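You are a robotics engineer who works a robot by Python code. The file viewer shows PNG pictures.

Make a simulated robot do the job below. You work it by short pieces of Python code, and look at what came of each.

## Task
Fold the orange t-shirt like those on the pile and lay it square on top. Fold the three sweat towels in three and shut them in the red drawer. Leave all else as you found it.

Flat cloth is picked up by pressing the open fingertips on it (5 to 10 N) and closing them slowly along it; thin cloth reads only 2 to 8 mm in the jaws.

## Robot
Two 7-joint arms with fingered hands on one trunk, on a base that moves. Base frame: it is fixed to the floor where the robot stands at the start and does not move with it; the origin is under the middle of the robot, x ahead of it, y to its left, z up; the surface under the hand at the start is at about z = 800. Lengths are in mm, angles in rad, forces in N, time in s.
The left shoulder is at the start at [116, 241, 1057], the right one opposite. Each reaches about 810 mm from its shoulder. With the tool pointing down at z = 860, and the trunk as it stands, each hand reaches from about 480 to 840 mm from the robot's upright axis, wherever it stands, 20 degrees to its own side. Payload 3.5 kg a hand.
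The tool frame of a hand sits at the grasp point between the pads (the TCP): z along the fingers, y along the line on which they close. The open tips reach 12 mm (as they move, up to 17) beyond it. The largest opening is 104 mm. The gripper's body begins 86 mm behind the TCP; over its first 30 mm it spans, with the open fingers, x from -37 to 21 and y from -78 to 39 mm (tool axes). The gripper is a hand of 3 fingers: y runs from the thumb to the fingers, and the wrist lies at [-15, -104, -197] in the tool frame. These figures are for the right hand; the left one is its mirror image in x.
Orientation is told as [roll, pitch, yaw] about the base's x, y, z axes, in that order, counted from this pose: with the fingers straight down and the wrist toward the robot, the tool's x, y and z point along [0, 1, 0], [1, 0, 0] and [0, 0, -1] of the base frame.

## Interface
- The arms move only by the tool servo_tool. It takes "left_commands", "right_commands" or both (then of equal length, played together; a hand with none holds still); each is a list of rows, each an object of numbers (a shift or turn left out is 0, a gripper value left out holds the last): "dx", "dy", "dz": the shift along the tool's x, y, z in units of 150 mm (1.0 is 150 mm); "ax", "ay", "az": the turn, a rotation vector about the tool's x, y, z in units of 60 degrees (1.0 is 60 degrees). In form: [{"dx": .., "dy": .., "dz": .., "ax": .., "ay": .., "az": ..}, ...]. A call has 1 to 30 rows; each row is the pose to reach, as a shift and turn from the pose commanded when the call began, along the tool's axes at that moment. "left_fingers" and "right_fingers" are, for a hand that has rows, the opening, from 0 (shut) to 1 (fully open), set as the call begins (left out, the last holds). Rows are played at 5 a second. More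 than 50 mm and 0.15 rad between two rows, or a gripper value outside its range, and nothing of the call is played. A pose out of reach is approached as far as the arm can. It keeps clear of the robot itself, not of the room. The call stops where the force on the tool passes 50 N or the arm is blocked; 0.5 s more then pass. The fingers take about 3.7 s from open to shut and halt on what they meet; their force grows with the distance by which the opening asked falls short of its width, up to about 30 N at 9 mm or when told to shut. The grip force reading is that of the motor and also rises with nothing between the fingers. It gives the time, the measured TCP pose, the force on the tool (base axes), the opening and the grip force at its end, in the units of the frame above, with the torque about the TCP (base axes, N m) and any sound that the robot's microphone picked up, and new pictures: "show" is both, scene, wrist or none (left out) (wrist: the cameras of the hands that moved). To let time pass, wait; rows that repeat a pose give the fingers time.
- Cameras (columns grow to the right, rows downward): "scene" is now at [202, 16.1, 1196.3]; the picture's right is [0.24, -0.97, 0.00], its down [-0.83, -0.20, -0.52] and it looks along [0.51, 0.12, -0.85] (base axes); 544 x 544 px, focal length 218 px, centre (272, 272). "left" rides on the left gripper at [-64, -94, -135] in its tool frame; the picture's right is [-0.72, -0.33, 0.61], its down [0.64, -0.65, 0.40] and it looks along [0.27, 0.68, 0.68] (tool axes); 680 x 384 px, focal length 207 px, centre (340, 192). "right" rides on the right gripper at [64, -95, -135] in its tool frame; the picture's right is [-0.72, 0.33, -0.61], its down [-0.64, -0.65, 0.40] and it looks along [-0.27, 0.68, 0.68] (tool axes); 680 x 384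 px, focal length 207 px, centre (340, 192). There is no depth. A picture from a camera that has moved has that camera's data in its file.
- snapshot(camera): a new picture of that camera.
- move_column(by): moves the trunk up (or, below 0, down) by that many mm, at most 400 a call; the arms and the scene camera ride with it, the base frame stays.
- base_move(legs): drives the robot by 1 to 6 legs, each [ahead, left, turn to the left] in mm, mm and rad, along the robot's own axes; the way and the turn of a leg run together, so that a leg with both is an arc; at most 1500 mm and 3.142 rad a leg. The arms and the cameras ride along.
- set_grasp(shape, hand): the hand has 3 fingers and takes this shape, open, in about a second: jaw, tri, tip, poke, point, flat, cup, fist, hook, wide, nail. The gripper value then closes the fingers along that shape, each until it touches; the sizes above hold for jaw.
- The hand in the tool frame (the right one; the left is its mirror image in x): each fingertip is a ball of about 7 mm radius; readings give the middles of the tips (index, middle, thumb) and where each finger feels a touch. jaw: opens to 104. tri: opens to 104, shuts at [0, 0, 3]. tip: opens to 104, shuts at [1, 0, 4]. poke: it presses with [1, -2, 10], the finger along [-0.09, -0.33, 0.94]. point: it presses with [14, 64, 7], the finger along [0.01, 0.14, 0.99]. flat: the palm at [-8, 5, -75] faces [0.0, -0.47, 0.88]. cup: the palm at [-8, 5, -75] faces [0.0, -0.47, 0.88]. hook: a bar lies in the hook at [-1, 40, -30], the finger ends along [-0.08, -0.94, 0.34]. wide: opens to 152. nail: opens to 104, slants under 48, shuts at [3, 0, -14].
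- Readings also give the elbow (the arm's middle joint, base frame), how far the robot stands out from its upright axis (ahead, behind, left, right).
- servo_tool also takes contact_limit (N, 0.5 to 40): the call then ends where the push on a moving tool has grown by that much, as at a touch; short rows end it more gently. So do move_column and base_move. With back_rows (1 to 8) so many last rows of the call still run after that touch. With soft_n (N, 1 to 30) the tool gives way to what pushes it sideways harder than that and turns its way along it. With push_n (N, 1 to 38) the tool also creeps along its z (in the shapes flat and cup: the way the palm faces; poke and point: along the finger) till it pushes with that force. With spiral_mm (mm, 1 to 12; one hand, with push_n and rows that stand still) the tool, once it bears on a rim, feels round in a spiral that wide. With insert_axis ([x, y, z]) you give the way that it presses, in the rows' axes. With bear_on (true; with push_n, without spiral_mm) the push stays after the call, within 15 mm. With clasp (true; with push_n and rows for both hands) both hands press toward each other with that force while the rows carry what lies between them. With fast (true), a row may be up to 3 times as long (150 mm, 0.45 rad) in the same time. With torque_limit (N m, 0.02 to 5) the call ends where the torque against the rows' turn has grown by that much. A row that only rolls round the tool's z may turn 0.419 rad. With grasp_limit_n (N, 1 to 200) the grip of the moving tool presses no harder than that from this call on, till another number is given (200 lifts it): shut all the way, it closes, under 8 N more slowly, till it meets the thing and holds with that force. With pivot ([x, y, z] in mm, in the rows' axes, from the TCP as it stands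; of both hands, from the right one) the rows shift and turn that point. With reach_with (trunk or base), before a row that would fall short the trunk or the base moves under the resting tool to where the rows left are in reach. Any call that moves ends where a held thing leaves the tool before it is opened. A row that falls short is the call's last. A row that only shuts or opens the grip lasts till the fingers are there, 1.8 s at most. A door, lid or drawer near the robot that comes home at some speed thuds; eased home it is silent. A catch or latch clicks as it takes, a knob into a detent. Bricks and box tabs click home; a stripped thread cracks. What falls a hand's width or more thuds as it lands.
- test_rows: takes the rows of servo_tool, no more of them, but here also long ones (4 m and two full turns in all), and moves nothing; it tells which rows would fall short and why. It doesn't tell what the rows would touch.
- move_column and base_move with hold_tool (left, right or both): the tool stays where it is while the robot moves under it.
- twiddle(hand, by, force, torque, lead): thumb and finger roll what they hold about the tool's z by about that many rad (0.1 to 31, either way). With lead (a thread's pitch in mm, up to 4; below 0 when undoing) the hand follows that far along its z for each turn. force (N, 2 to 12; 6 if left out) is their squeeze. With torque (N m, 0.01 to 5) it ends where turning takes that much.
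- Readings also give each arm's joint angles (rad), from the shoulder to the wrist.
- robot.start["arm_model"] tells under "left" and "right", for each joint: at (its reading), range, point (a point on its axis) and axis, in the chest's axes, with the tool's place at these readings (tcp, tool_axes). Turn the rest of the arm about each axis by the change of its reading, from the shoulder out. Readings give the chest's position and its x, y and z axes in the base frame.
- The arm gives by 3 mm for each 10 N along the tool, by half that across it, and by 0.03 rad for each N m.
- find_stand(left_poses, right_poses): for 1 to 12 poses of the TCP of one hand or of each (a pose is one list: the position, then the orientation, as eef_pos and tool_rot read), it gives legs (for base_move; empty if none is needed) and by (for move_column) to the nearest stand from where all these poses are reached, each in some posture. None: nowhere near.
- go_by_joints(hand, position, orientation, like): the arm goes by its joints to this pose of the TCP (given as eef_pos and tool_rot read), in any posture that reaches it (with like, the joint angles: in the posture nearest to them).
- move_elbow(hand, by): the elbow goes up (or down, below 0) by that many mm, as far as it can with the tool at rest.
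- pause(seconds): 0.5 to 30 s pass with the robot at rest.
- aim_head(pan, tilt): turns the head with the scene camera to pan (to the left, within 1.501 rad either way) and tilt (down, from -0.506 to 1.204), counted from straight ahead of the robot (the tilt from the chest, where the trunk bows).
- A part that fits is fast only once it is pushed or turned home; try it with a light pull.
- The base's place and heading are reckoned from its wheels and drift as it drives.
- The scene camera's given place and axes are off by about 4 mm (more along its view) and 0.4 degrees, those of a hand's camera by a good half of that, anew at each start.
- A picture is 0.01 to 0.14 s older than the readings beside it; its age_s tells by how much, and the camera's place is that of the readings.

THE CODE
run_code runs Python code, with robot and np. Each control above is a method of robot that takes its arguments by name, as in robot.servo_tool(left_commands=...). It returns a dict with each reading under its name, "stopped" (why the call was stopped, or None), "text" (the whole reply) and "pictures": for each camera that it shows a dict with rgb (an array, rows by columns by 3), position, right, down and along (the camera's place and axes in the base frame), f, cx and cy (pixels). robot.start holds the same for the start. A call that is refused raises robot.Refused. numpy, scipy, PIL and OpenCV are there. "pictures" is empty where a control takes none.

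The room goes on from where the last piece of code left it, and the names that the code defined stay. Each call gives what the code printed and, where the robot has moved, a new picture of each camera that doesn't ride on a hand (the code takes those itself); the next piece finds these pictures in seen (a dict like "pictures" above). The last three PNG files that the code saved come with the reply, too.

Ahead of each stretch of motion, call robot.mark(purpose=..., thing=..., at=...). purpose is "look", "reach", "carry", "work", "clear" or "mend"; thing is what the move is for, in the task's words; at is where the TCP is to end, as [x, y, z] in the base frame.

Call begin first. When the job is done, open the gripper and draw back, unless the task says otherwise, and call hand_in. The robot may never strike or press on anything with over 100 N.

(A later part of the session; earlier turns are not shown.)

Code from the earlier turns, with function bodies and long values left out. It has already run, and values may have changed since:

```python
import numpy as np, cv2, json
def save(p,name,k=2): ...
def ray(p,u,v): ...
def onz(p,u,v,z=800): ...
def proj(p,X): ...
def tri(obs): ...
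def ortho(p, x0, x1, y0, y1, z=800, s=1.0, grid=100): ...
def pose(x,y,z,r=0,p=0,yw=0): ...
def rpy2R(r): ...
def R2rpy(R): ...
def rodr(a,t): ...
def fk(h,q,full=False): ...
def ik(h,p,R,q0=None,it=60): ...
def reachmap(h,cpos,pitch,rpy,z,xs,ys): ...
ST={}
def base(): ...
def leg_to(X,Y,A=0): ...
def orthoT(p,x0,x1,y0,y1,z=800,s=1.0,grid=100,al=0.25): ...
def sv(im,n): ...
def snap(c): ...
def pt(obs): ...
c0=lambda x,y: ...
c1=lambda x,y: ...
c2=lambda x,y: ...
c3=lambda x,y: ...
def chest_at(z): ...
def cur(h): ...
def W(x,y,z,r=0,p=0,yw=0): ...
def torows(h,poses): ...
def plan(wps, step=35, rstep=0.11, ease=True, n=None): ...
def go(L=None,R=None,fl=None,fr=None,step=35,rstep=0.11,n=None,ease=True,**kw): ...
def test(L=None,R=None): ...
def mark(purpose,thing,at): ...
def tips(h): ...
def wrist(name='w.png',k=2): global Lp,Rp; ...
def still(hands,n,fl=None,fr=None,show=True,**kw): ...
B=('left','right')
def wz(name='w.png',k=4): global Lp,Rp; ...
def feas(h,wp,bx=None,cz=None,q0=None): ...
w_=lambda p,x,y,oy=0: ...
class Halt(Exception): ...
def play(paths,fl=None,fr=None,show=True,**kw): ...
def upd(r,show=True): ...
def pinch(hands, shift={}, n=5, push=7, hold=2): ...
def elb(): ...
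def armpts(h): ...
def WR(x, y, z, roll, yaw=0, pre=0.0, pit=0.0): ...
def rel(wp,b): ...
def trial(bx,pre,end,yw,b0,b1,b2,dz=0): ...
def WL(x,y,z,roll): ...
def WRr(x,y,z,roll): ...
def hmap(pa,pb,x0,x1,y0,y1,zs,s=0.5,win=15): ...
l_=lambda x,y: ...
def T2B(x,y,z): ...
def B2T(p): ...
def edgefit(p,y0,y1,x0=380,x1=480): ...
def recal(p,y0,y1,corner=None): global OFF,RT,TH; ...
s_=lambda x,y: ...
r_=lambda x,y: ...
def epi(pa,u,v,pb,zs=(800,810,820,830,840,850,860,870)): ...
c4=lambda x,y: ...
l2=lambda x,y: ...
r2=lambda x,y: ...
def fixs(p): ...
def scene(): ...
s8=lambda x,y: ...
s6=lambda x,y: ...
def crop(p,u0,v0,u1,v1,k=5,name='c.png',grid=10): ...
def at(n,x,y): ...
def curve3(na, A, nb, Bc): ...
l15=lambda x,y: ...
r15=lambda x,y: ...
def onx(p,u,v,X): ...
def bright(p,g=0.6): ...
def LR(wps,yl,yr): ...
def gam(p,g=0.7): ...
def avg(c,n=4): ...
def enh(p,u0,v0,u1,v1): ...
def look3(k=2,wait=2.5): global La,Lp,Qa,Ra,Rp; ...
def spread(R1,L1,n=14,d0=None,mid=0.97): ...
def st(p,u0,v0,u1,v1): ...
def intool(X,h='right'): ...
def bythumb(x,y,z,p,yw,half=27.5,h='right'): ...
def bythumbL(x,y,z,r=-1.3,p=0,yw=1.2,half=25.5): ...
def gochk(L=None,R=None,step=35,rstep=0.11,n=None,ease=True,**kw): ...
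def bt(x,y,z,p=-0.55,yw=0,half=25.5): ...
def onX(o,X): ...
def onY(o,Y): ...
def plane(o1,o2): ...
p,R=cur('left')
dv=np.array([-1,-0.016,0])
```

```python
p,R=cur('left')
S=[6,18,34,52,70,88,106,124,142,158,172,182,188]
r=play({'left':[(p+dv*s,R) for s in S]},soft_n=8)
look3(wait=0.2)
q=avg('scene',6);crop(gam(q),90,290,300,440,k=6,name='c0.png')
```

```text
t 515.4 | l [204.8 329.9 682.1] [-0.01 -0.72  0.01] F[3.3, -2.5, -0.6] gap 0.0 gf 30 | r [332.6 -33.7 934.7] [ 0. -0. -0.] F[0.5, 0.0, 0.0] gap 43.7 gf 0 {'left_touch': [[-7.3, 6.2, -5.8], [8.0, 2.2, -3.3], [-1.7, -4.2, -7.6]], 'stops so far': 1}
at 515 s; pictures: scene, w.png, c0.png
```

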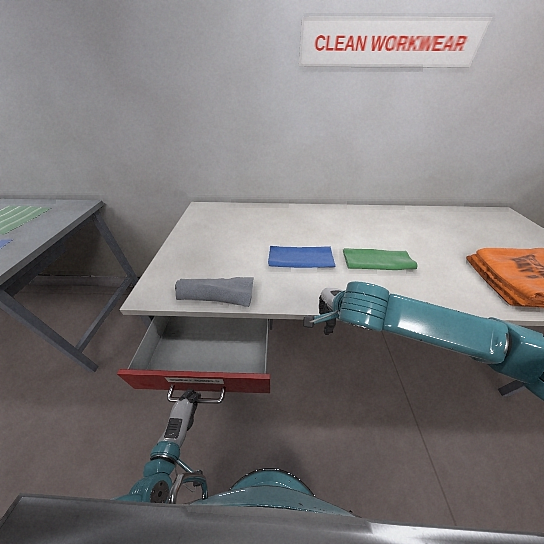

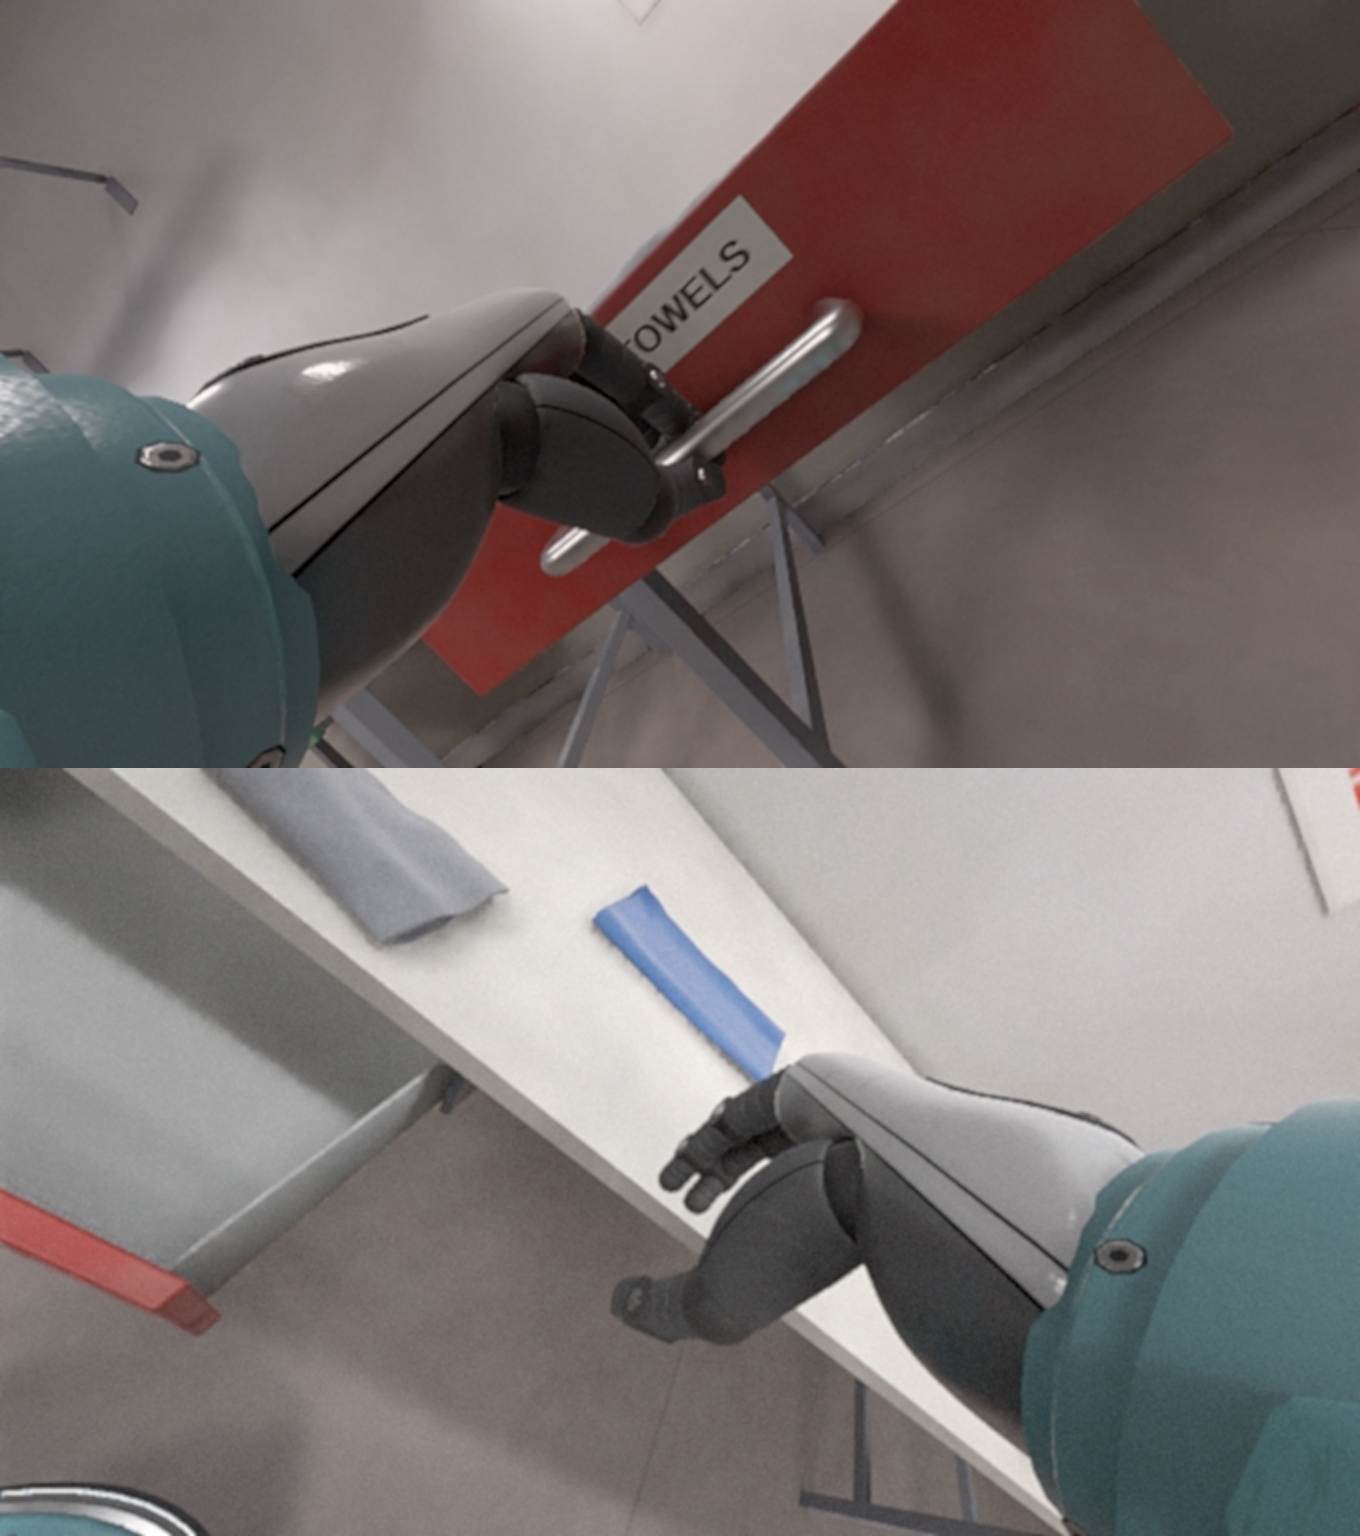

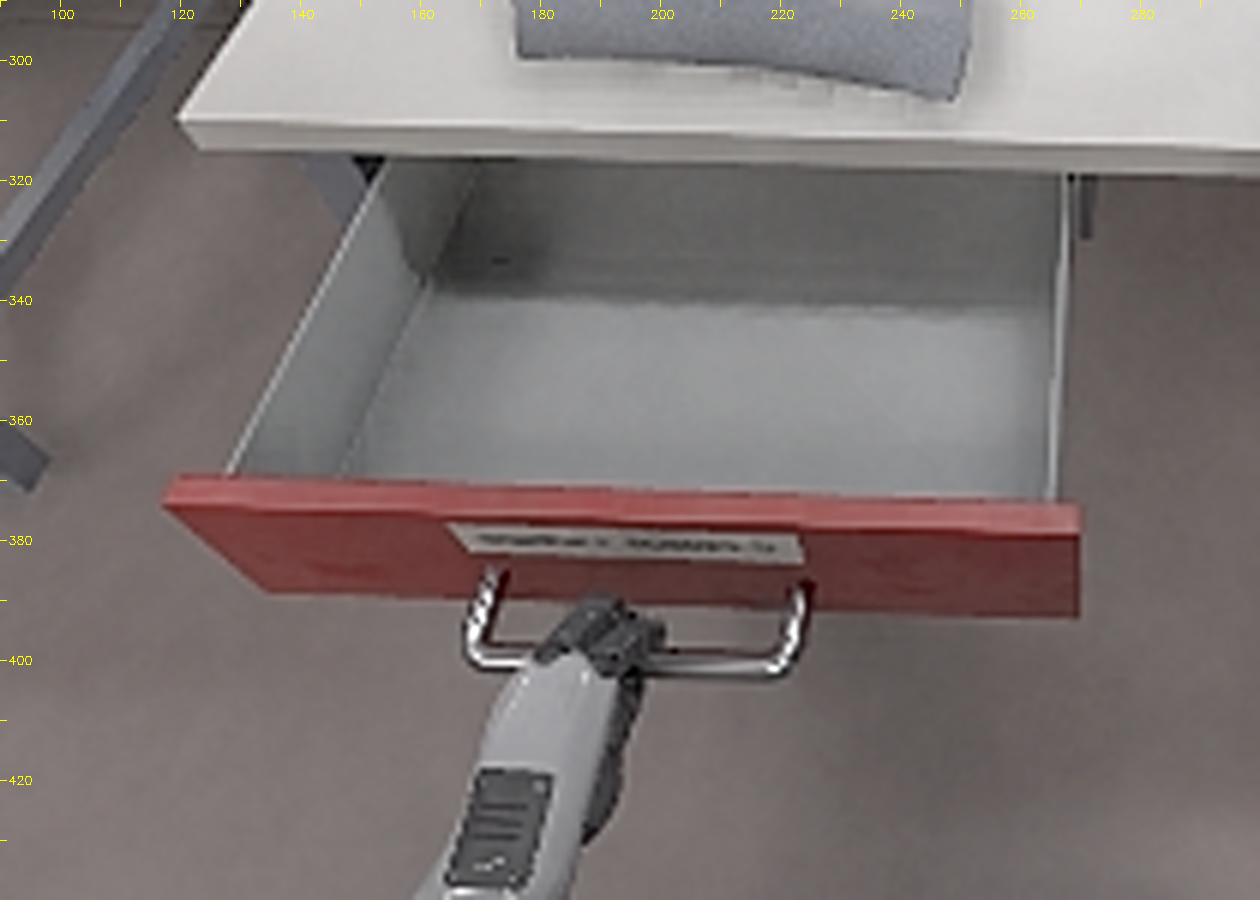

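```python
mark('work','pull the red drawer open',(95,328,682))
p,R=cur('left')
S=list(range(5,111,5))
P=[(p+dv*s,R) for s in S]
test(P)
r=play({'left':P},contact_limit=7)
look3(wait=0.2)
q=avg('scene',6);crop(gam(q),80,290,300,460,k=6,name='c0.png')
```

```text
every row is in reach
left fingertips at the last pose, as now bent (base frame): [[202.0, 258.0, 683.0], [204.0, 275.0, 682.0], [196.0, 267.0, 678.0]]
t 520.3 | l [ 95.1 327.9 682.2] [-0.   -0.72  0.01] F[3.3, -3.2, -0.9] gap 0.0 gf 30 | r [332.7 -33.7 934.7] [ 0. -0. -0.] F[0.6, -0.2, 0.1] gap 43.7 gf 0 {'left_touch': [[-7.5, 5.9, -6.5], [7.1, 2.6, -3.6], [-1.7, -4.1, -6.9]], 'stops so far': 1}
at 520 s; pictures: scene, w.png, c0.png
```

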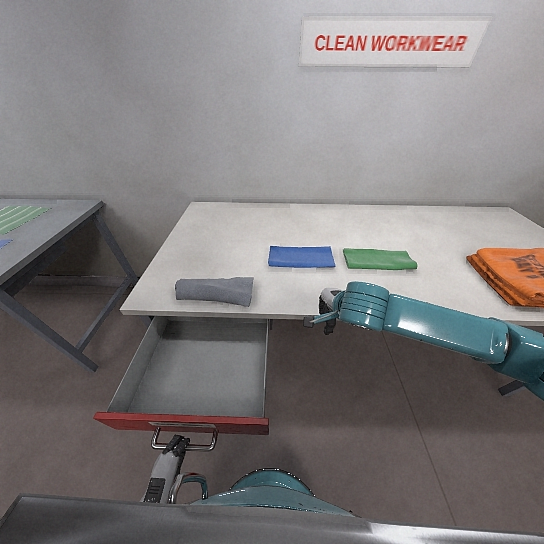

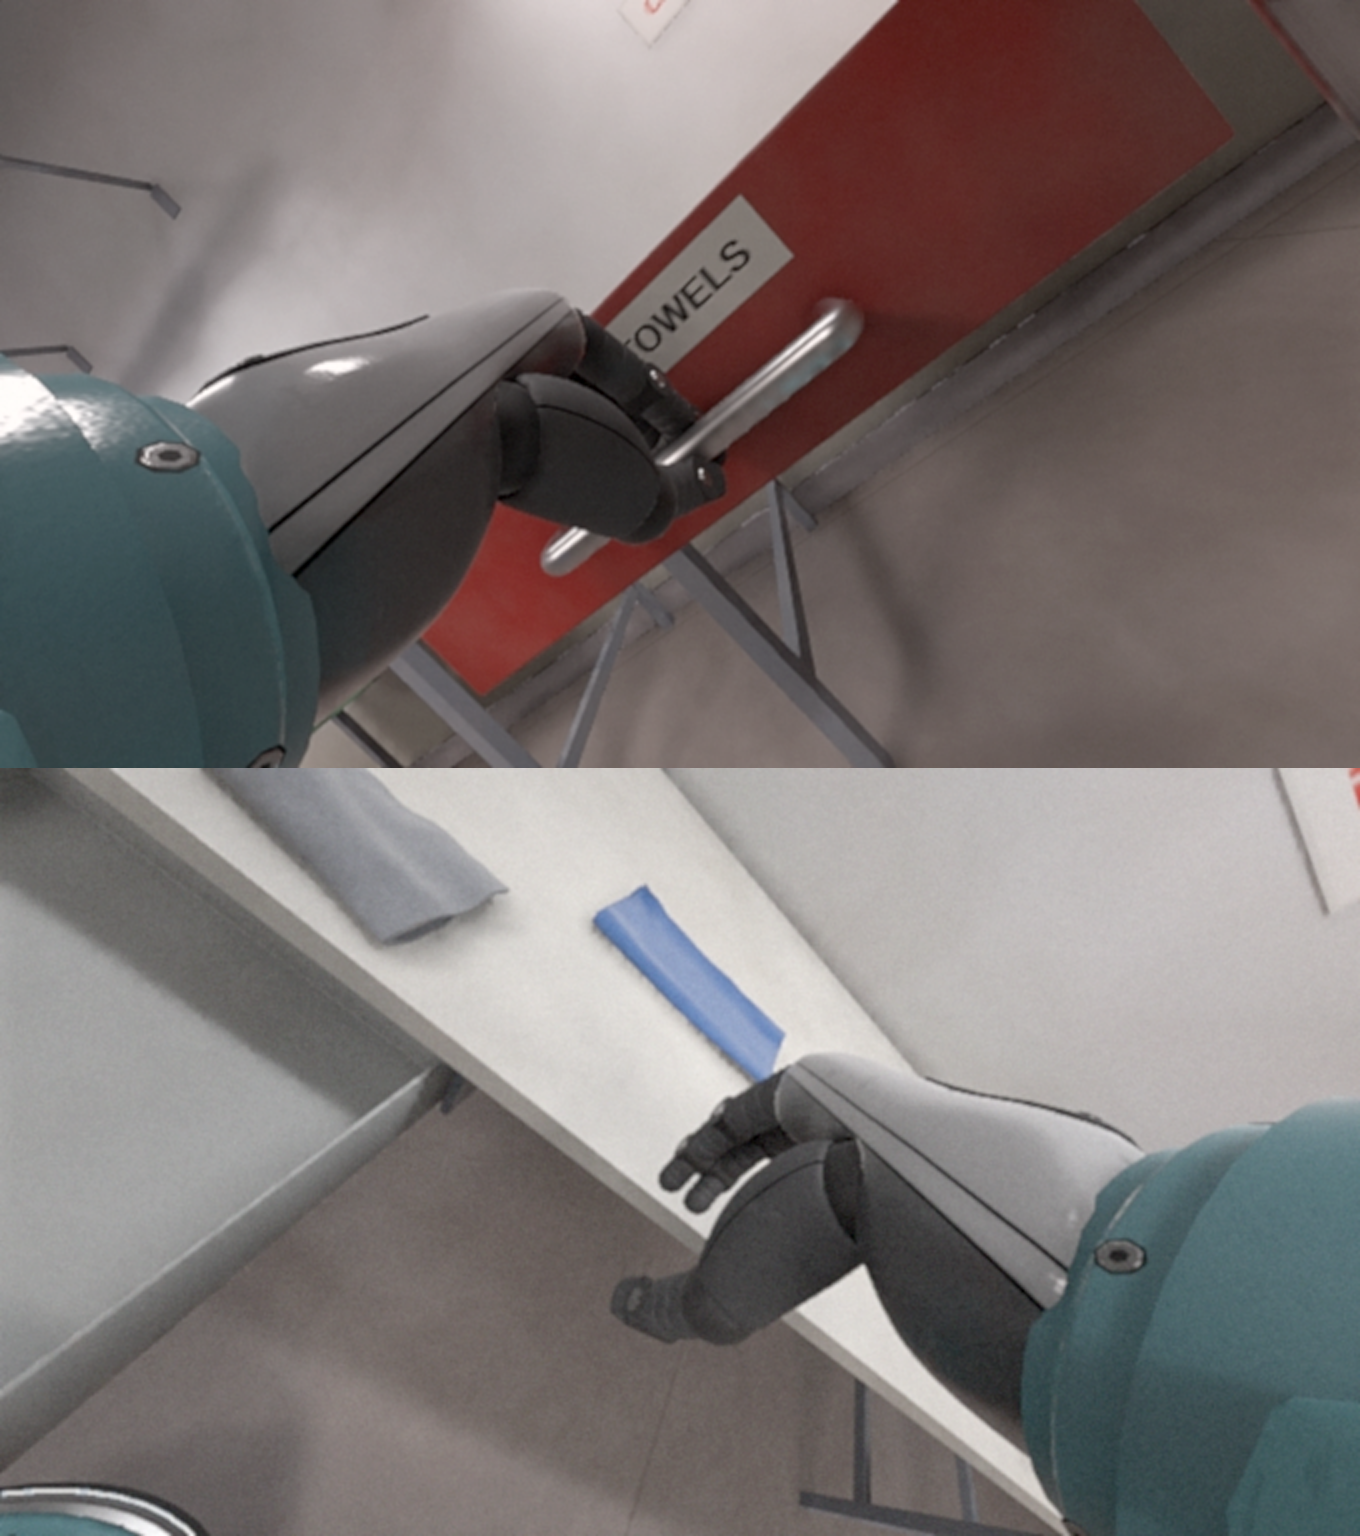

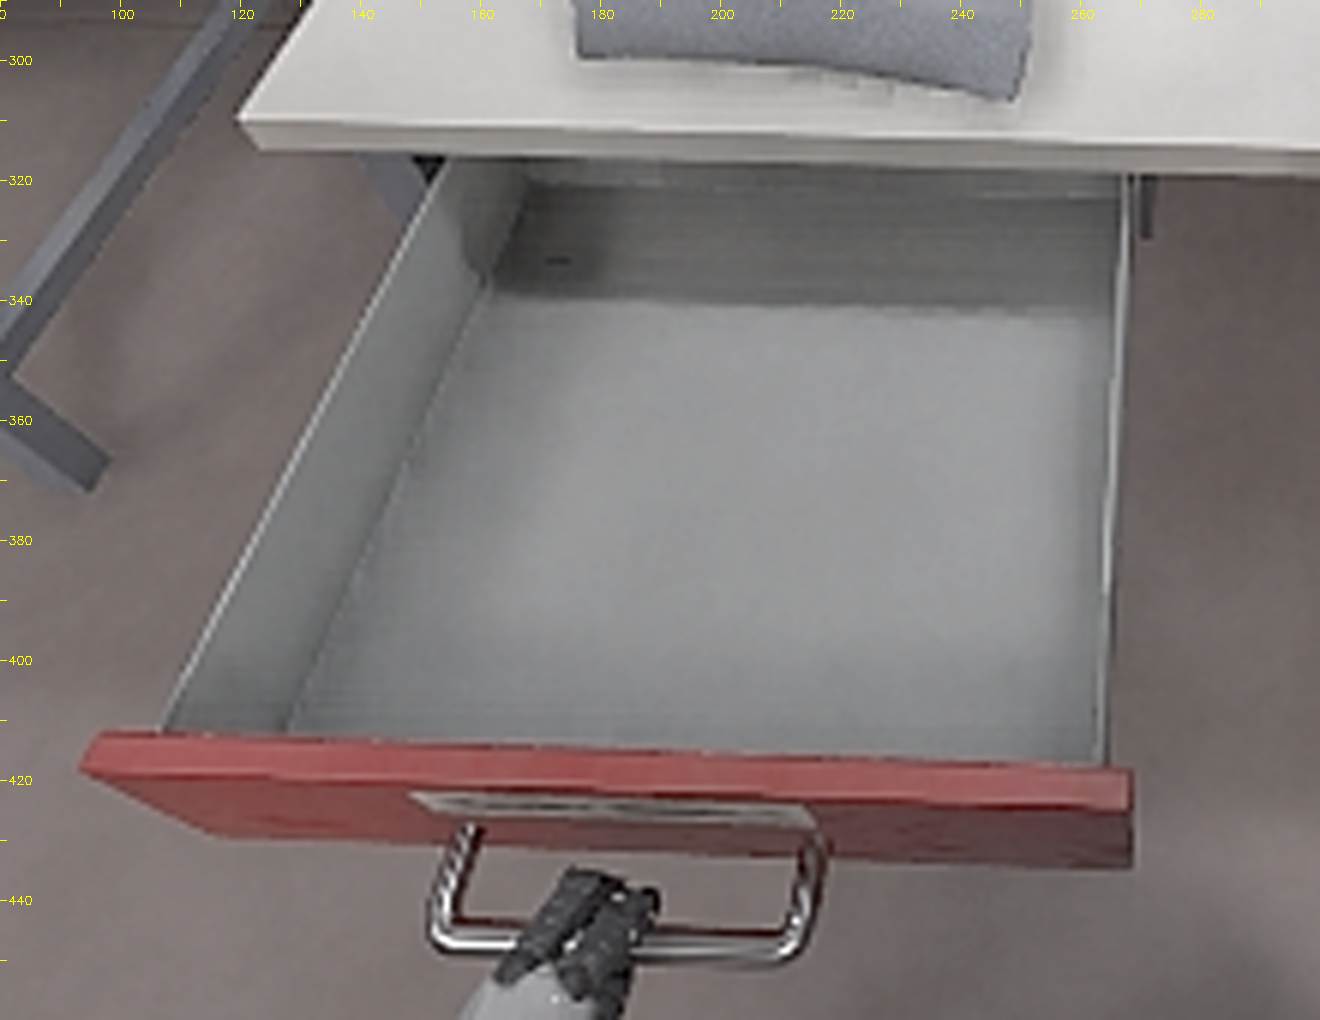

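```python
print('panel top corners',[B2T(onz(*at('c0',*o),758)).round().tolist() for o in [(80,770),(103,732),(1132,770),(1132,806)]])
print('panel corner tri',pt([at('c0',1132,868),l2(1233,132)]), pt([at('c0',210,836),l2(485,696)]))
for z in (735,745):print('side tops',z,[B2T(onz(*at('c0',*o),z)).round().tolist() for o in [(165,728),(445,160),(1100,760),(1126,180)]])
for z in (650,656,662):print('floor',z,[B2T(onz(*at('c0',*o),z)).round().tolist() for o in [(288,730),(490,285),(530,184),(1115,197)]])
def camat(h,p,R):
    pos,ri,dn,al={'left':([-64,-94,-135],[-0.72,-0.33,0.61],[0.64,-0.65,0.40],[0.27,0.68,0.68]),'right':([64,-95,-135],[-0.72,0.33,-0.61],[-0.64,-0.65,0.40],[-0.27,0.68,0.68])}[h]
    return p+R@pos,R@ri,R@dn,R@al
c,ri,dn,al=camat('left',*W(582.1,453.4,866.5,0,1.0))
for name,o in [('cabR1',(1100,392)),('cabR1',(1360,495)),('cabR2',(1360,540)),('cabL1',(888,537)),('cabL1',(1000,768)),('cabL2',(1060,768)),('col L',(1105,690)),('col R',(1260,590)),('col L',(1000,580)),('col R',(1140,520)),('ring R',(1340,690))]:
    d=al+ri*(o[0]/2-340)/207+dn*(o[1]/2-192)/207
    print(name,[((c+d*(X-c[0])/d[0])-[150,342,0]).round().tolist() for X in (100,150,200)])
for nm,(x0,x1,y0,y1) in {'b':(660,850,-170,170)}.items():
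    sv(orthoT(gam(q),x0,x1,y0,y1,z=812,s=3,grid=20),'o.png')
```

```text
panel top corners [[125.0, 556.0, 758.0], [139.0, 555.0, 758.0], [148.0, 105.0, 758.0], [135.0, 104.0, 758.0]]
panel corner tri (array([132.4, 104. , 646.1]), [array([0.5, 0.6]), array([-4.3,  1.9])]) (array([124.9, 556.7, 641.8]), [array([ 0.3, -0.2]), array([-0.5,  0.4])])
side tops 735 [[147.0, 545.0, 735.0], [456.0, 556.0, 735.0], [156.0, 120.0, 735.0], [463.0, 129.0, 735.0]]
side tops 745 [[145.0, 538.0, 745.0], [450.0, 549.0, 745.0], [154.0, 120.0, 745.0], [456.0, 128.0, 745.0]]
floor 650 [[168.0, 538.0, 650.0], [420.0, 541.0, 650.0], [497.0, 546.0, 650.0], [507.0, 140.0, 650.0]]
floor 656 [[167.0, 535.0, 656.0], [417.0, 538.0, 656.0], [493.0, 543.0, 656.0], [503.0, 140.0, 656.0]]
floor 662 [[166.0, 531.0, 662.0], [413.0, 534.0, 662.0], [490.0, 539.0, 662.0], [499.0, 139.0, 662.0]]
cabR1 [[-50.0, -218.0, 434.0], [0.0, -194.0, 488.0], [50.0, -169.0, 542.0]]
cabR1 [[-50.0, -217.0, 684.0], [0.0, -193.0, 715.0], [50.0, -169.0, 745.0]]
cabR2 [[-50.0, -181.0, 712.0], [0.0, -160.0, 740.0], [50.0, -139.0, 768.0]]
cabL1 [[-50.0, 145.0, 449.0], [0.0, 136.0, 501.0], [50.0, 127.0, 553.0]]
cabL1 [[-50.0, 169.0, 752.0], [-0.0, 158.0, 777.0], [50.0, 147.0, 801.0]]
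cabL2 [[-50.0, 122.0, 768.0], [0.0, 115.0, 791.0], [50.0, 108.0, 814.0]]
col L [[-50.0, 49.0, 732.0], [0.0, 49.0, 758.0], [50.0, 49.0, 785.0]]
col R [[-50.0, -104.0, 714.0], [0.0, -90.0, 742.0], [50.0, -76.0, 770.0]]
col L [[-50.0, 56.0, 597.0], [-0.0, 55.0, 636.0], [50.0, 54.0, 675.0]]
col R [[-50.0, -98.0, 615.0], [0.0, -85.0, 652.0], [50.0, -71.0, 689.0]]
ring R [[-50.0, -74.0, 785.0], [0.0, -63.0, 807.0], [50.0, -52.0, 828.0]]
at 520 s; pictures: o.png
```

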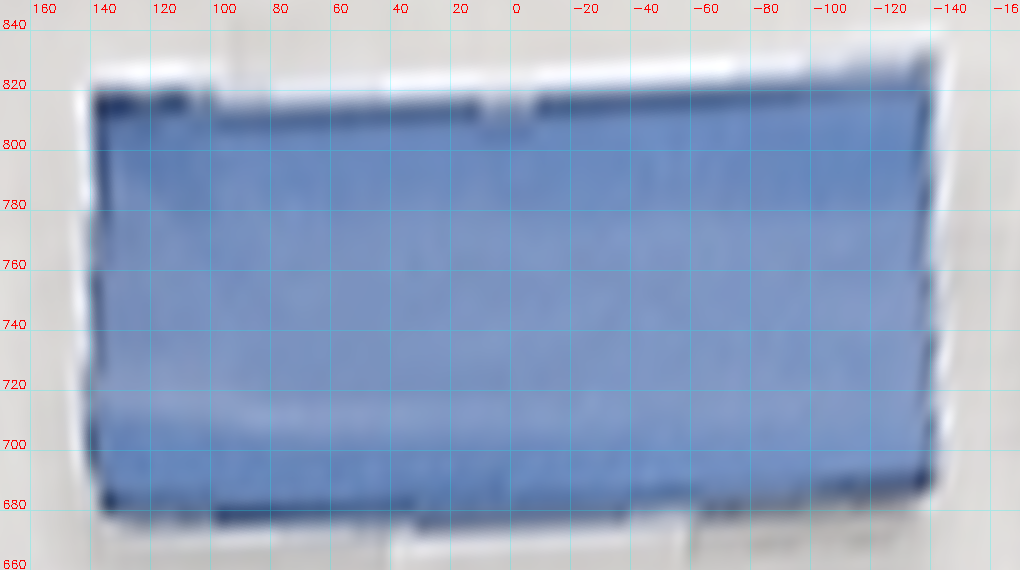

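```python
H=np.pi/2
def ends(x,yl,yr,z,yw=H,p=0): return W(x,yl,z,0,p,-yw),W(x,yr,z,0,p,yw)
for cz in (1257,1200,1150):
    for bx in (150,200,250):
        l,r_=ends(749,96,-94,818)
        print('pick',cz,bx,feas('left',[l],bx=(bx,-100),cz=cz),feas('right',[r_],bx=(bx,-100),cz=cz))
    for by in (234,334):
      for bx in (-130,-70):
        Ls=[ends(x,409,259,z)[0] for x,z in [(380,900),(380,672),(235,672),(540,818)]];Rs=[ends(x,409,259,z)[1] for x,z in [(380,900),(380,672),(235,672),(540,818)]]
        print('lay',cz,bx,by,feas('left',Ls,bx=(bx,by),cz=cz),'|',feas('right',Rs,bx=(bx,by),cz=cz))
print(robot.start['arm_model']['left'])
```

```text
pick 1257 150 NO(33) NO(46)
pick 1257 200 ok(0.61) ok(0.20)
pick 1257 250 ok(1.09) ok(0.95)
lay 1257 -130 234 ok(1.26) NO(31) ok(1.21) NO(94) | ok(1.09) NO(61) ok(1.03) NO(120)
lay 1257 -70 234 ok(1.60) ok(0.65) ok(1.45) NO(38) | ok(1.45) NO(6) ok(1.29) NO(64)
lay 1257 -130 334 ok(1.25) NO(32) ok(1.20) NO(99) | ok(1.25) NO(38) ok(1.20) NO(89)
lay 1257 -70 334 ok(1.58) ok(0.62) ok(1.43) NO(44) | ok(1.58) ok(0.61) ok(1.43) NO(44)
pick 1200 150 ok(0.46) NO(11)
pick 1200 200 ok(1.05) ok(0.91)
pick 1200 250 ok(1.37) ok(1.27)
lay 1200 -130 234 ok(1.47) ok(0.72) ok(1.55) NO(54) | ok(1.31) ok(0.20) ok(1.40) NO(78)
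lay 1200 -70 234 ok(1.78) ok(1.16) ok(1.75) NO(3) | ok(1.63) ok(0.98) ok(1.61) NO(26)
lay 1200 -130 334 ok(1.46) ok(0.70) ok(1.54) NO(53) | ok(1.45) ok(0.69) ok(1.54) NO(62)
lay 1200 -70 334 ok(1.76) ok(1.15) ok(1.74) NO(5) | ok(1.76) ok(1.15) ok(1.74) NO(5)
pick 1150 150 ok(0.89) ok(0.71)
pick 1150 200 ok(1.27) ok(1.16)
pick 1150 250 ok(1.56) ok(1.46)
lay 1150 -130 234 ok(1.60) ok(1.12) ok(1.80) NO(32) | ok(1.46) ok(0.93) ok(1.65) NO(47)
lay 1150 -70 234 ok(1.90) ok(1.45) ok(1.99) ok(0.79) | ok(1.75) ok(1.30) ok(1.84) ok(0.44)
lay 1150 -130 334 ok(1.59) ok(1.11) ok(1.78) NO(31) | ok(1.59) ok(1.11) ok(1.78) NO(34)
lay 1150 -70 334 ok(1.88) ok(1.44) ok(1.97) ok(0.77) | ok(1.88) ok(1.44) ok(1.97) ok(0.77)
{'at': [0.99536, 0.93672, -0.41696, 2.41676, 0.92049, -1.84743, 0.91473], 'range': [[-1.15192, 2.96706], [-0.40143, 2.56563], [-2.56563, 2.56563], [0.03491, 2.51327], [-2.86234, 2.86234], [-2.00713, 2.00713], [-3.00197, 3.00197]], 'point': [[20.0, 173.5, 0.0], [20.0, 240.5, 0.0], [65.0, 313.4, -29.2], [192.1, 476.6, -80.3], [230.5, 418.9, -17.4], [256.9, 274.6, 102.3], [300.6, 274.6, 68.9]], 'axis': [[0.0, -1.0, 0.0], [0.5442, 0.0, 0.8389], [-0.497, -0.8056, 0.3224], [0.3976, -0.5417, -0.7406], [-0.1394, 0.7621, -0.6322], [-0.4811, -0.6102, -0.6294], [-0.7945, 0.0001, 0.6072]], 'slides': [False, False, False, False, False, False, False], 'tcp': [410.6, 259.5, -59.6], 'tool_axes': [[0.0, 1.0, -0.0002], [0.9631, 0.0001, 0.2691], [0.2691, -0.0002, -0.9631]], 'A': [array([ 0., -1.,  0.]), array([0.54422535, 0.        , 0.83893907]), array([-0.49701438, -0.80562332,  0.32240933]), array([ 0.39759741, -0.54169648, -0.74059518]), array([-0.13940658,  0.76213597, -0.63222984]), array([-0.48111308, -0.6102166 , -0.62941712]), array([-0.79453095,  0.0001    ,  0.60722365])], 'P': [array([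 20. , 173.5,   0. ]), array([ 20. , 240.5,   0. ]), array([ 65. , 313.4, -29.2]), array([192.1, 476.6, -80.3]), array([230.5, 418.9, -17.4]), array([256.9, 274.6, 102.3]), array([300.6, 274.6,  68.9])]}
at 520 s; pictures: none, as the robot has not moved
```

```python
bx,by,ba=base()
Lw=[W(78,328,700,0,-0.72),W(75,326,770,0,-0.55,-0.1),W(170,315,880,0,-0.25,-0.6),W(300,298,965,0,0,-1.25),W(bx+500,by+196,1000,0,0,-H)]
Rw=[W(333,-33,936,0,0,0.02),W(336,-25,945,0,0,0.2),W(345,10,965,0,0,0.7),W(358,60,988,0,0,1.25),W(bx+500,by+6,1000,0,0,H)]
P=plan({'left':Lw,'right':Rw},42,0.13)
print(len(P['left']));test(P['left'],P['right'])
```

```text
17
every row is in reach
left fingertips at the last pose, as now bent (base frame): [[425.0, 122.0, 997.0], [442.0, 120.0, 999.0], [435.0, 129.0, 999.0]]
right fingertips at the last pose, as now bent (base frame): [[369.0, -23.0, 996.0], [385.0, -29.0, 996.0], [353.0, -80.0, 997.0]]
at 520 s; pictures: scene
```

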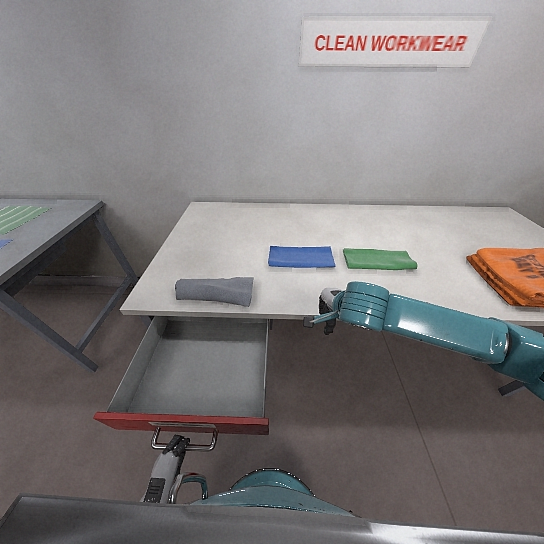

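```python
mark('clear','red drawer handle',(78,328,700))
still(['left'],3,fl=0.22)
mark('reach','blue sweat towel',(749,96,830))
gochk(Lw,Rw,step=42,rstep=0.13,fl=0.42,fr=0.42)
upd(robot.move_column(by=-105))
l1=leg_to(-50,-100,0)
upd(robot.base_move(legs=[l1,[250,0,0]]))
print(base(),ST['chest position']);elb()
look3(wait=0.2)
```

```text
t 521.9 | l [ 93.4 328.9 683.1] [ 0.   -0.72  0.  ] F[1.3, -0.1, -1.2] gap 22.8 gf 0 | r [332.4 -33.7 934.8] [ 0. -0. -0.] F[0.6, 0.1, -0.2] gap 43.7 gf 0 {'stops so far': 1}
t 526.6 | l [ 367.1  286.5 1000.7] [-0.   -0.   -1.57] F[0.2, 0.0, 0.1] gap 42.6 gf 0 | r [ 368.1   95.6 1000.4] [0.   0.   1.57] F[0.5, 0.2, 0.2] gap 43.7 gf 0 {'stops so far': 1}
t 528.5 | l [367.1 286.8 896.1] [ 0.   -0.   -1.57] F[0.4, -0.2, 0.0] gap 42.6 gf 0 | r [368.1  95.5 896.3] [0.   0.   1.57] F[0.4, 0.1, -0.4] gap 43.7 gf 0 {'stops so far': 1}
t 531.4 | l [706.9  96.1 894.2] [-0.   -0.   -1.57] F[1.0, -0.2, 0.3] gap 42.6 gf 0 | r [709.  -95.1 894.4] [0.   0.   1.57] F[0.6, 0.1, 0.3] gap 43.7 gf 0 {'stops so far': 1}
[ 201.92317498 -101.41882757    0.00375264] [196.6, -198.6, 1152.1]
left elbow [ 481.  319. 1007.] [1.03, 0.702, -0.658, 1.609, 1.56, -1.559, -0.915]
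right elbow [ 549. -402. 1009.] [1.199, 0.276, -0.941, 1.504, 1.34, -1.396, -0.586]
at 531 s; pictures: scene, w.png
```

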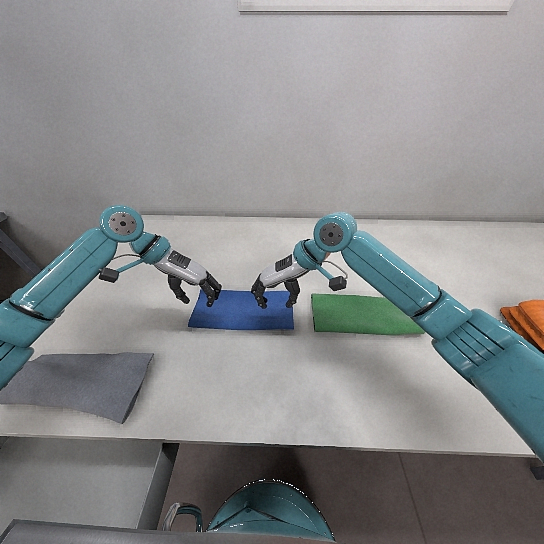

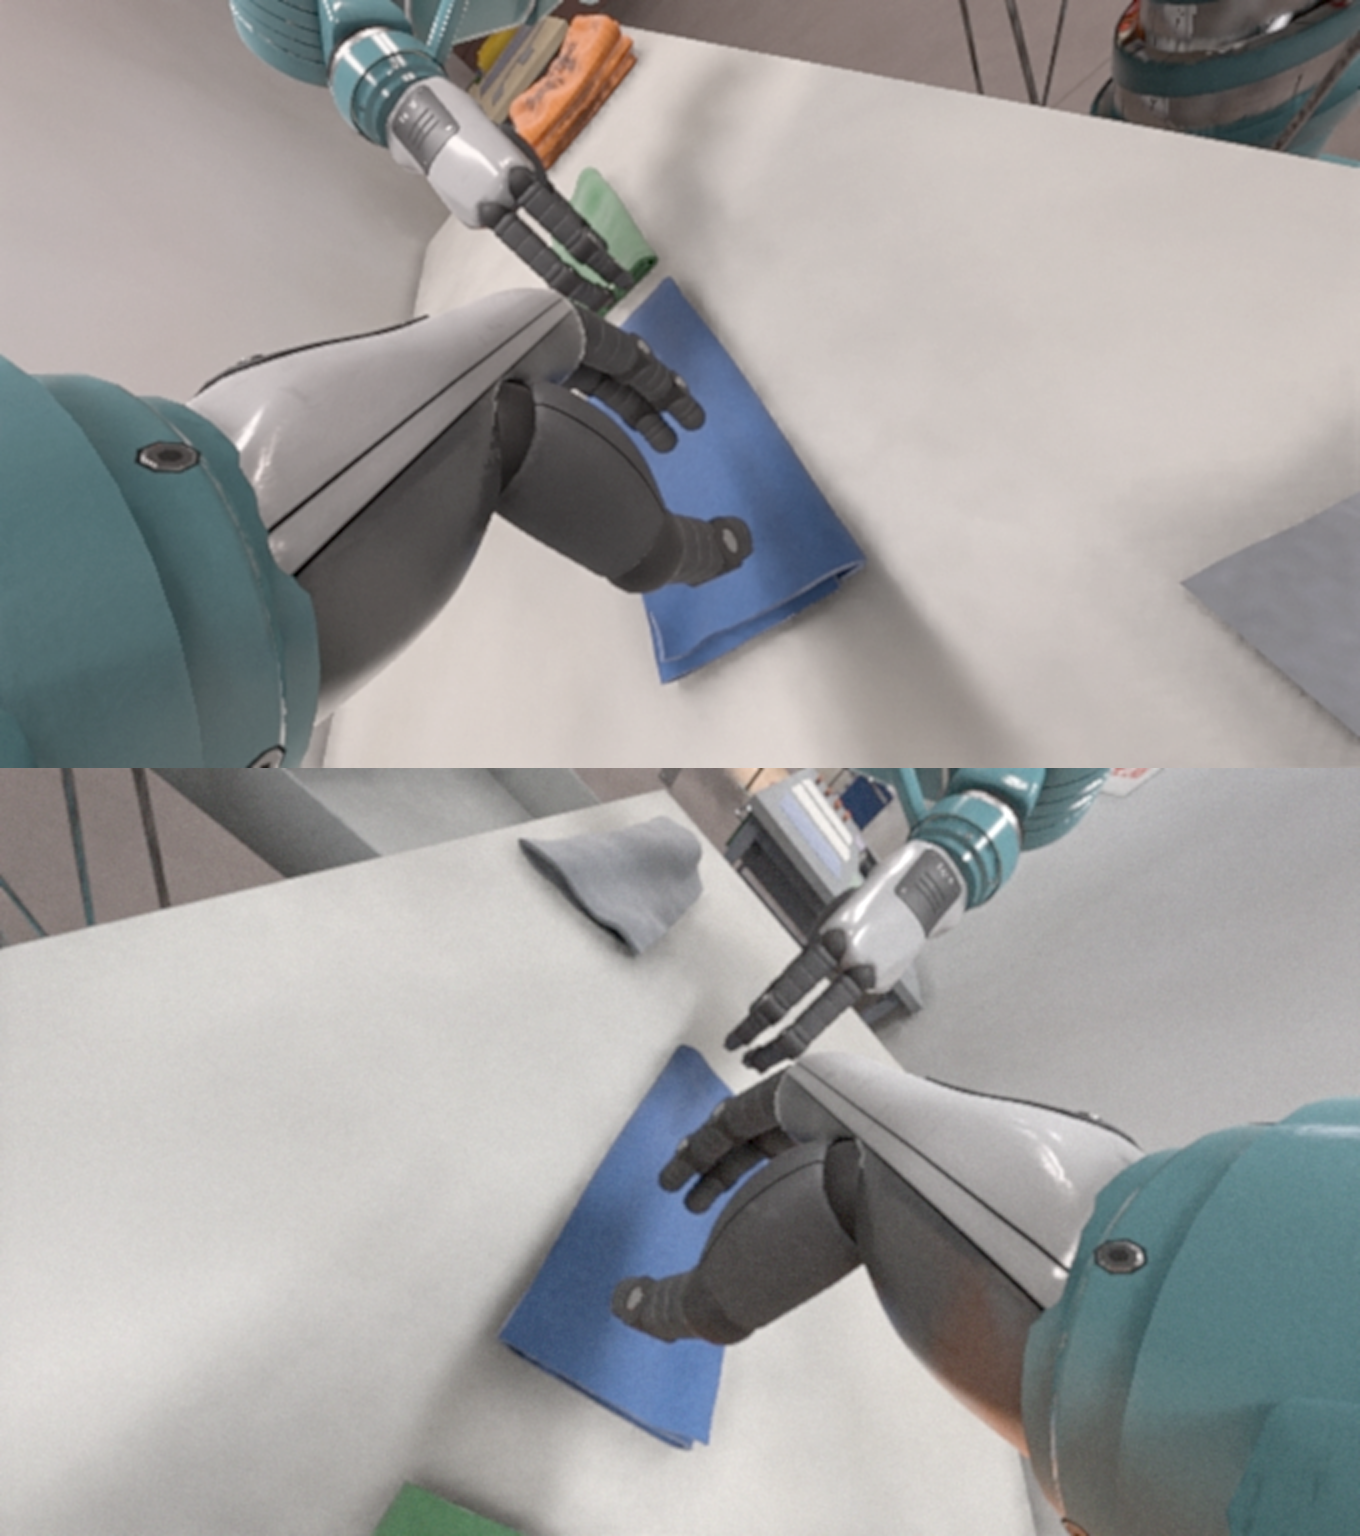

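```python
q=avg('scene',6);a=avg('left',5);b=avg('right',5);Lp=a;Rp=b
sv(np.vstack([orthoT(gam(p),660,850,-170,170,z=812,s=3,grid=20) for p in (q,a,b)]),'o.png')
crop(st(a,310,260,450,355),310,260,450,355,k=8,name='c1.png')
crop(st(b,235,260,375,355),235,260,375,355,k=8,name='c2.png')
print(edgefit(q,-400,100))
```

```text
(array([ -0.02389945, 449.77286754]), np.int64(451))
at 531 s; pictures: o.png, c1.png, c2.png
```

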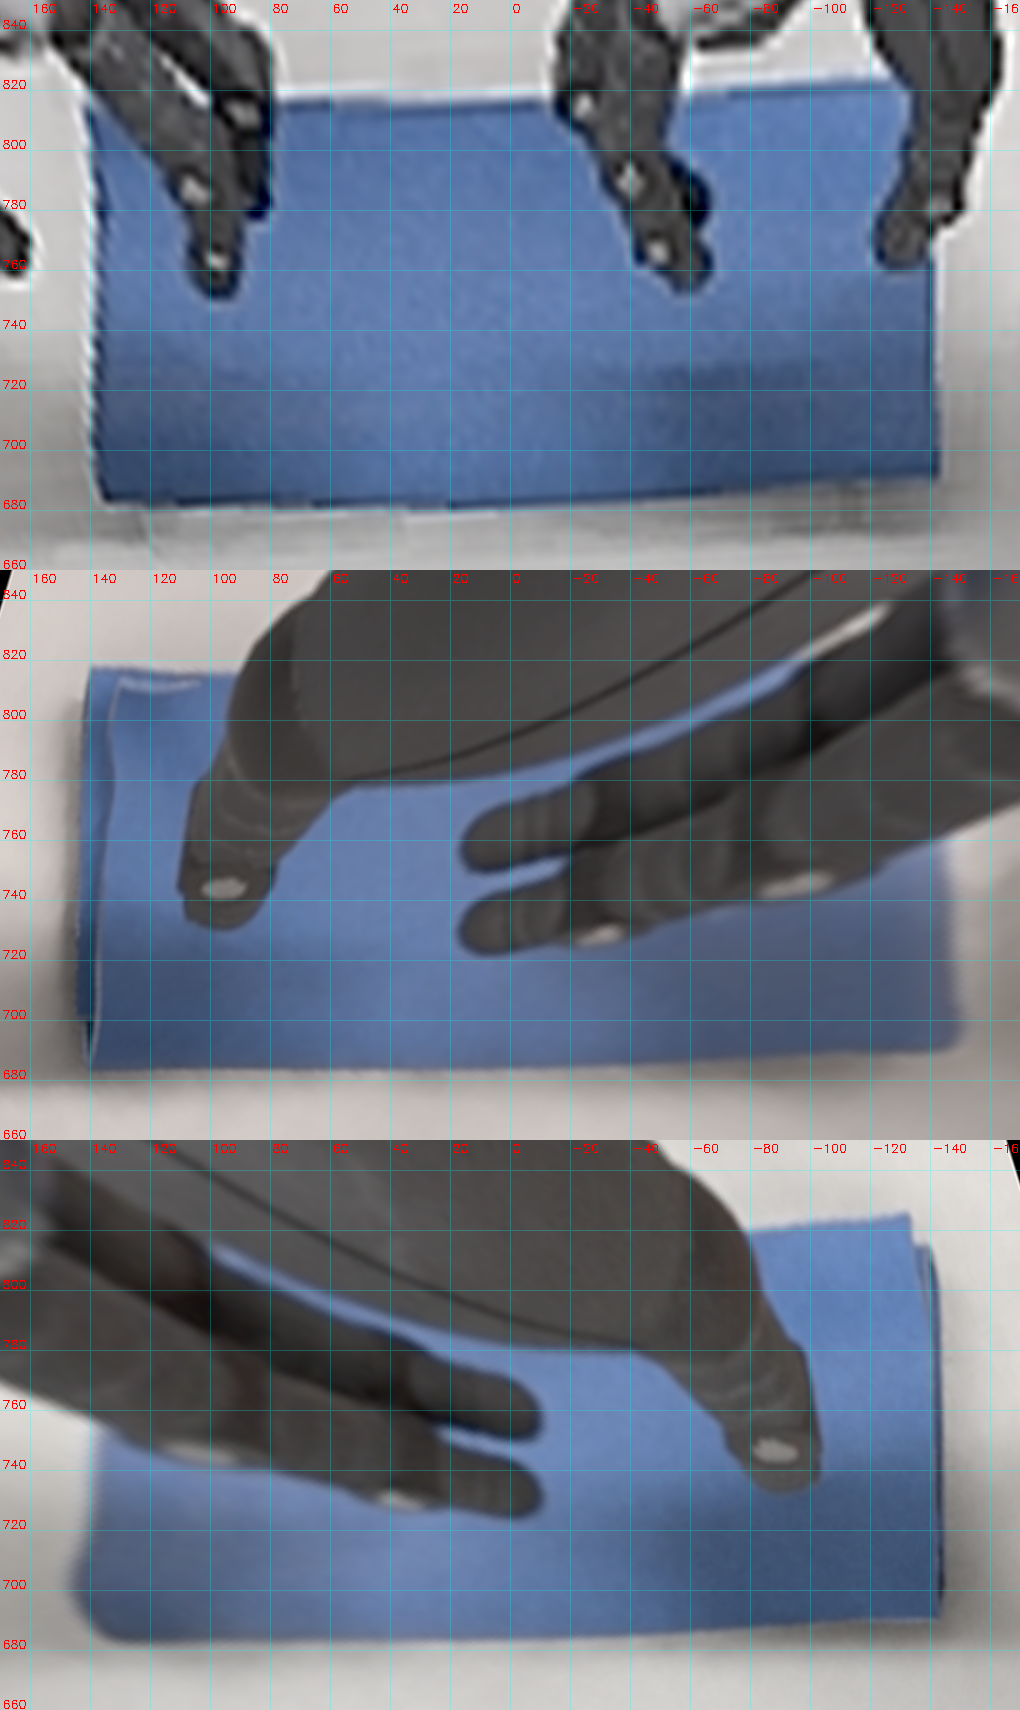

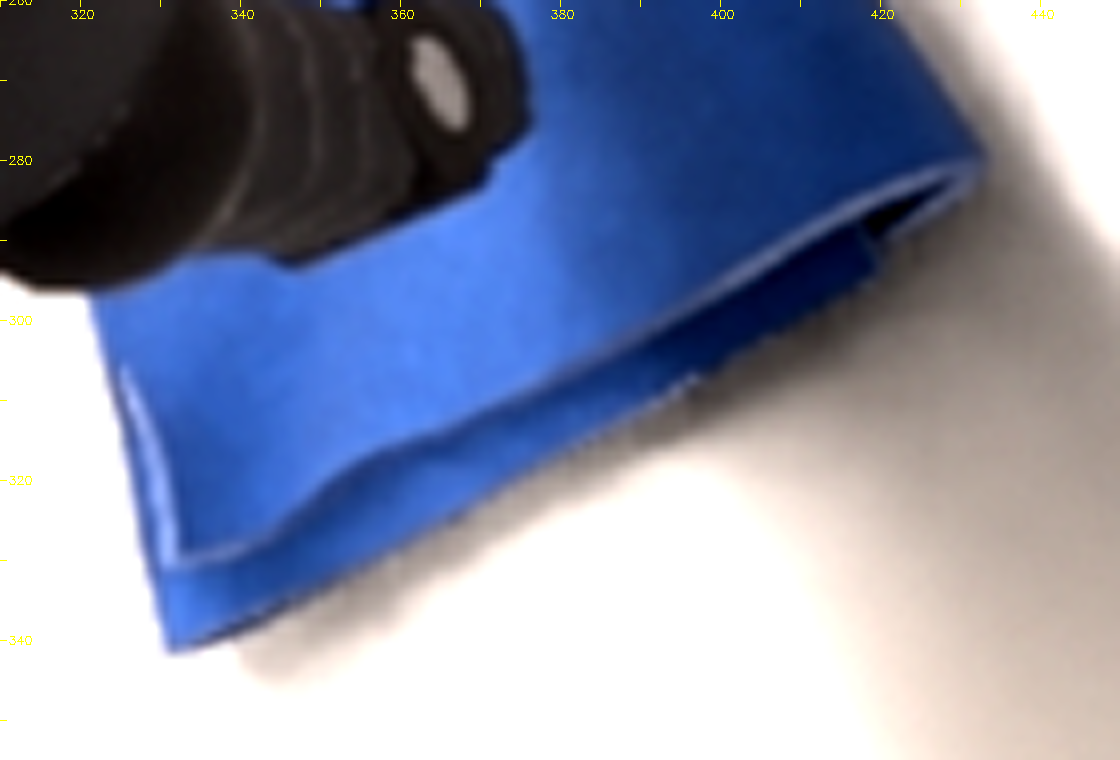

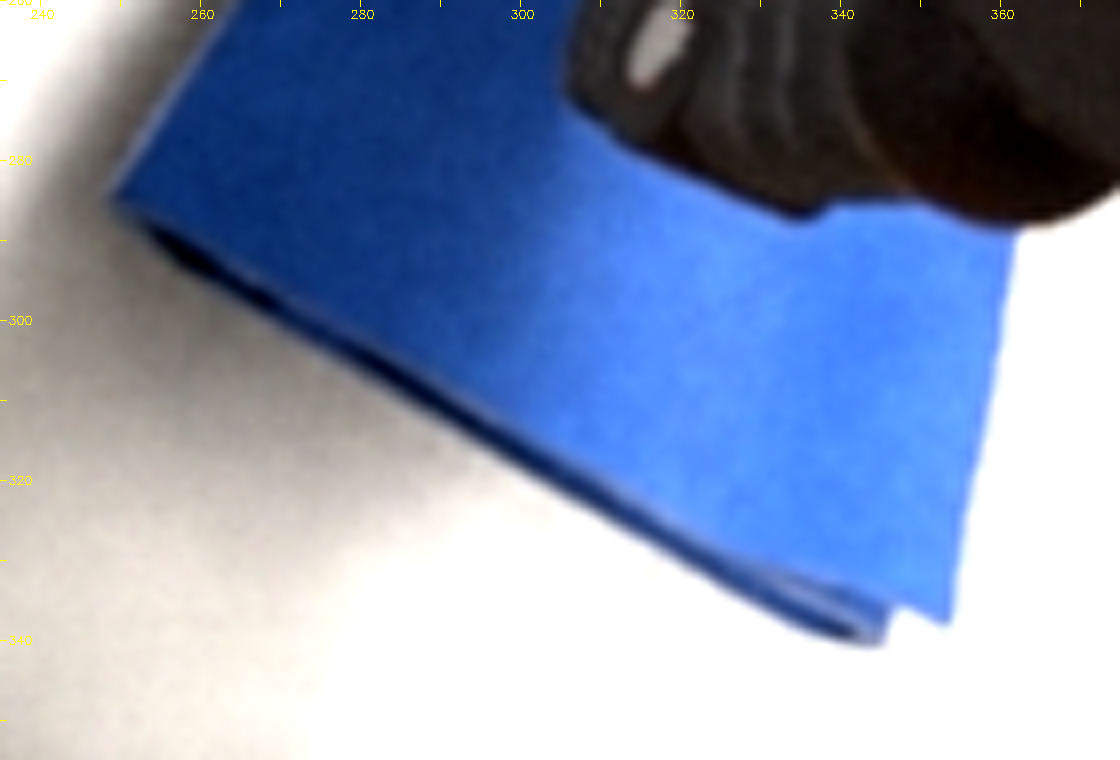

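```python
def ends2(xl,yl,xr,yr,z,p=0):
    a_=np.arctan2(xr-xl,yl-yr)   # turn of the strip's axis
    return W(xl,yl,z,0,p,-H+a_),W(xr,yr,z,0,p,H+a_)
l,r_=ends2(749,92,754,-96,824)
l0,r0=ends2(742,93,747,-96,855)
mark('reach','blue sweat towel',(749,92,818))
gochk([l0,l],[r0,r_],step=25)
still(B,4,push_n=7)
print(tips('left').round(1));print(tips('right').round(1))
mark('work','pinch up the blue sweat towel',(750,71,818))
pinch(B,{'left':(0.5,-20),'right':(-0.5,20)})
print(tips('left').round(1));print(tips('right').round(1))
look3(wait=0.3)
```

```text
t 532.9 | l [746.9  91.7 825.3] [ 0.    0.   -1.55] F[0.4, -0.6, 0.9] gap 42.6 gf 0 | r [751.9 -96.1 825.5] [-0.  -0.   1.6] F[0.3, 0.4, 1.0] gap 43.7 gf 0 {'stops so far': 1}
t 534.1 | l [746.8  91.5 821.3] [ 0.    0.   -1.55] F[0.1, -0.2, 4.5] gap 43.5 gf 0 | r [751.9 -95.8 821.3] [-0.01 -0.    1.6 ] F[0.2, 0.5, 4.4] gap 43.9 gf 0 {'stops so far': 1}
[[741.1  62.6 817. ]
 [758.6  62.  817.2]
 [746.1 122.  818.6]]
[[ 745.1  -66.9  818.4]
 [ 762.6  -65.9  817.3]
 [ 753.1 -125.8  818.3]]
t 536.1 | l [747.5  70.5 821.3] [ 0.    0.   -1.55] F[0.0, -2.1, 6.5] gap 8.1 gf 21 | r [751.6 -74.4 821.2] [-0.01 -0.01  1.6 ] F[1.9, 2.5, 7.7] gap 6.9 gf 11 {'stops so far': 1}
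[[741.4  61.5 816.3]
 [758.7  65.2 816.7]
 [747.3  93.7 818.3]]
[[745.5 -68.2 816.2]
 [762.7 -67.6 816. ]
 [753.6 -97.7 817.2]]
at 537 s; pictures: scene, w.png
```

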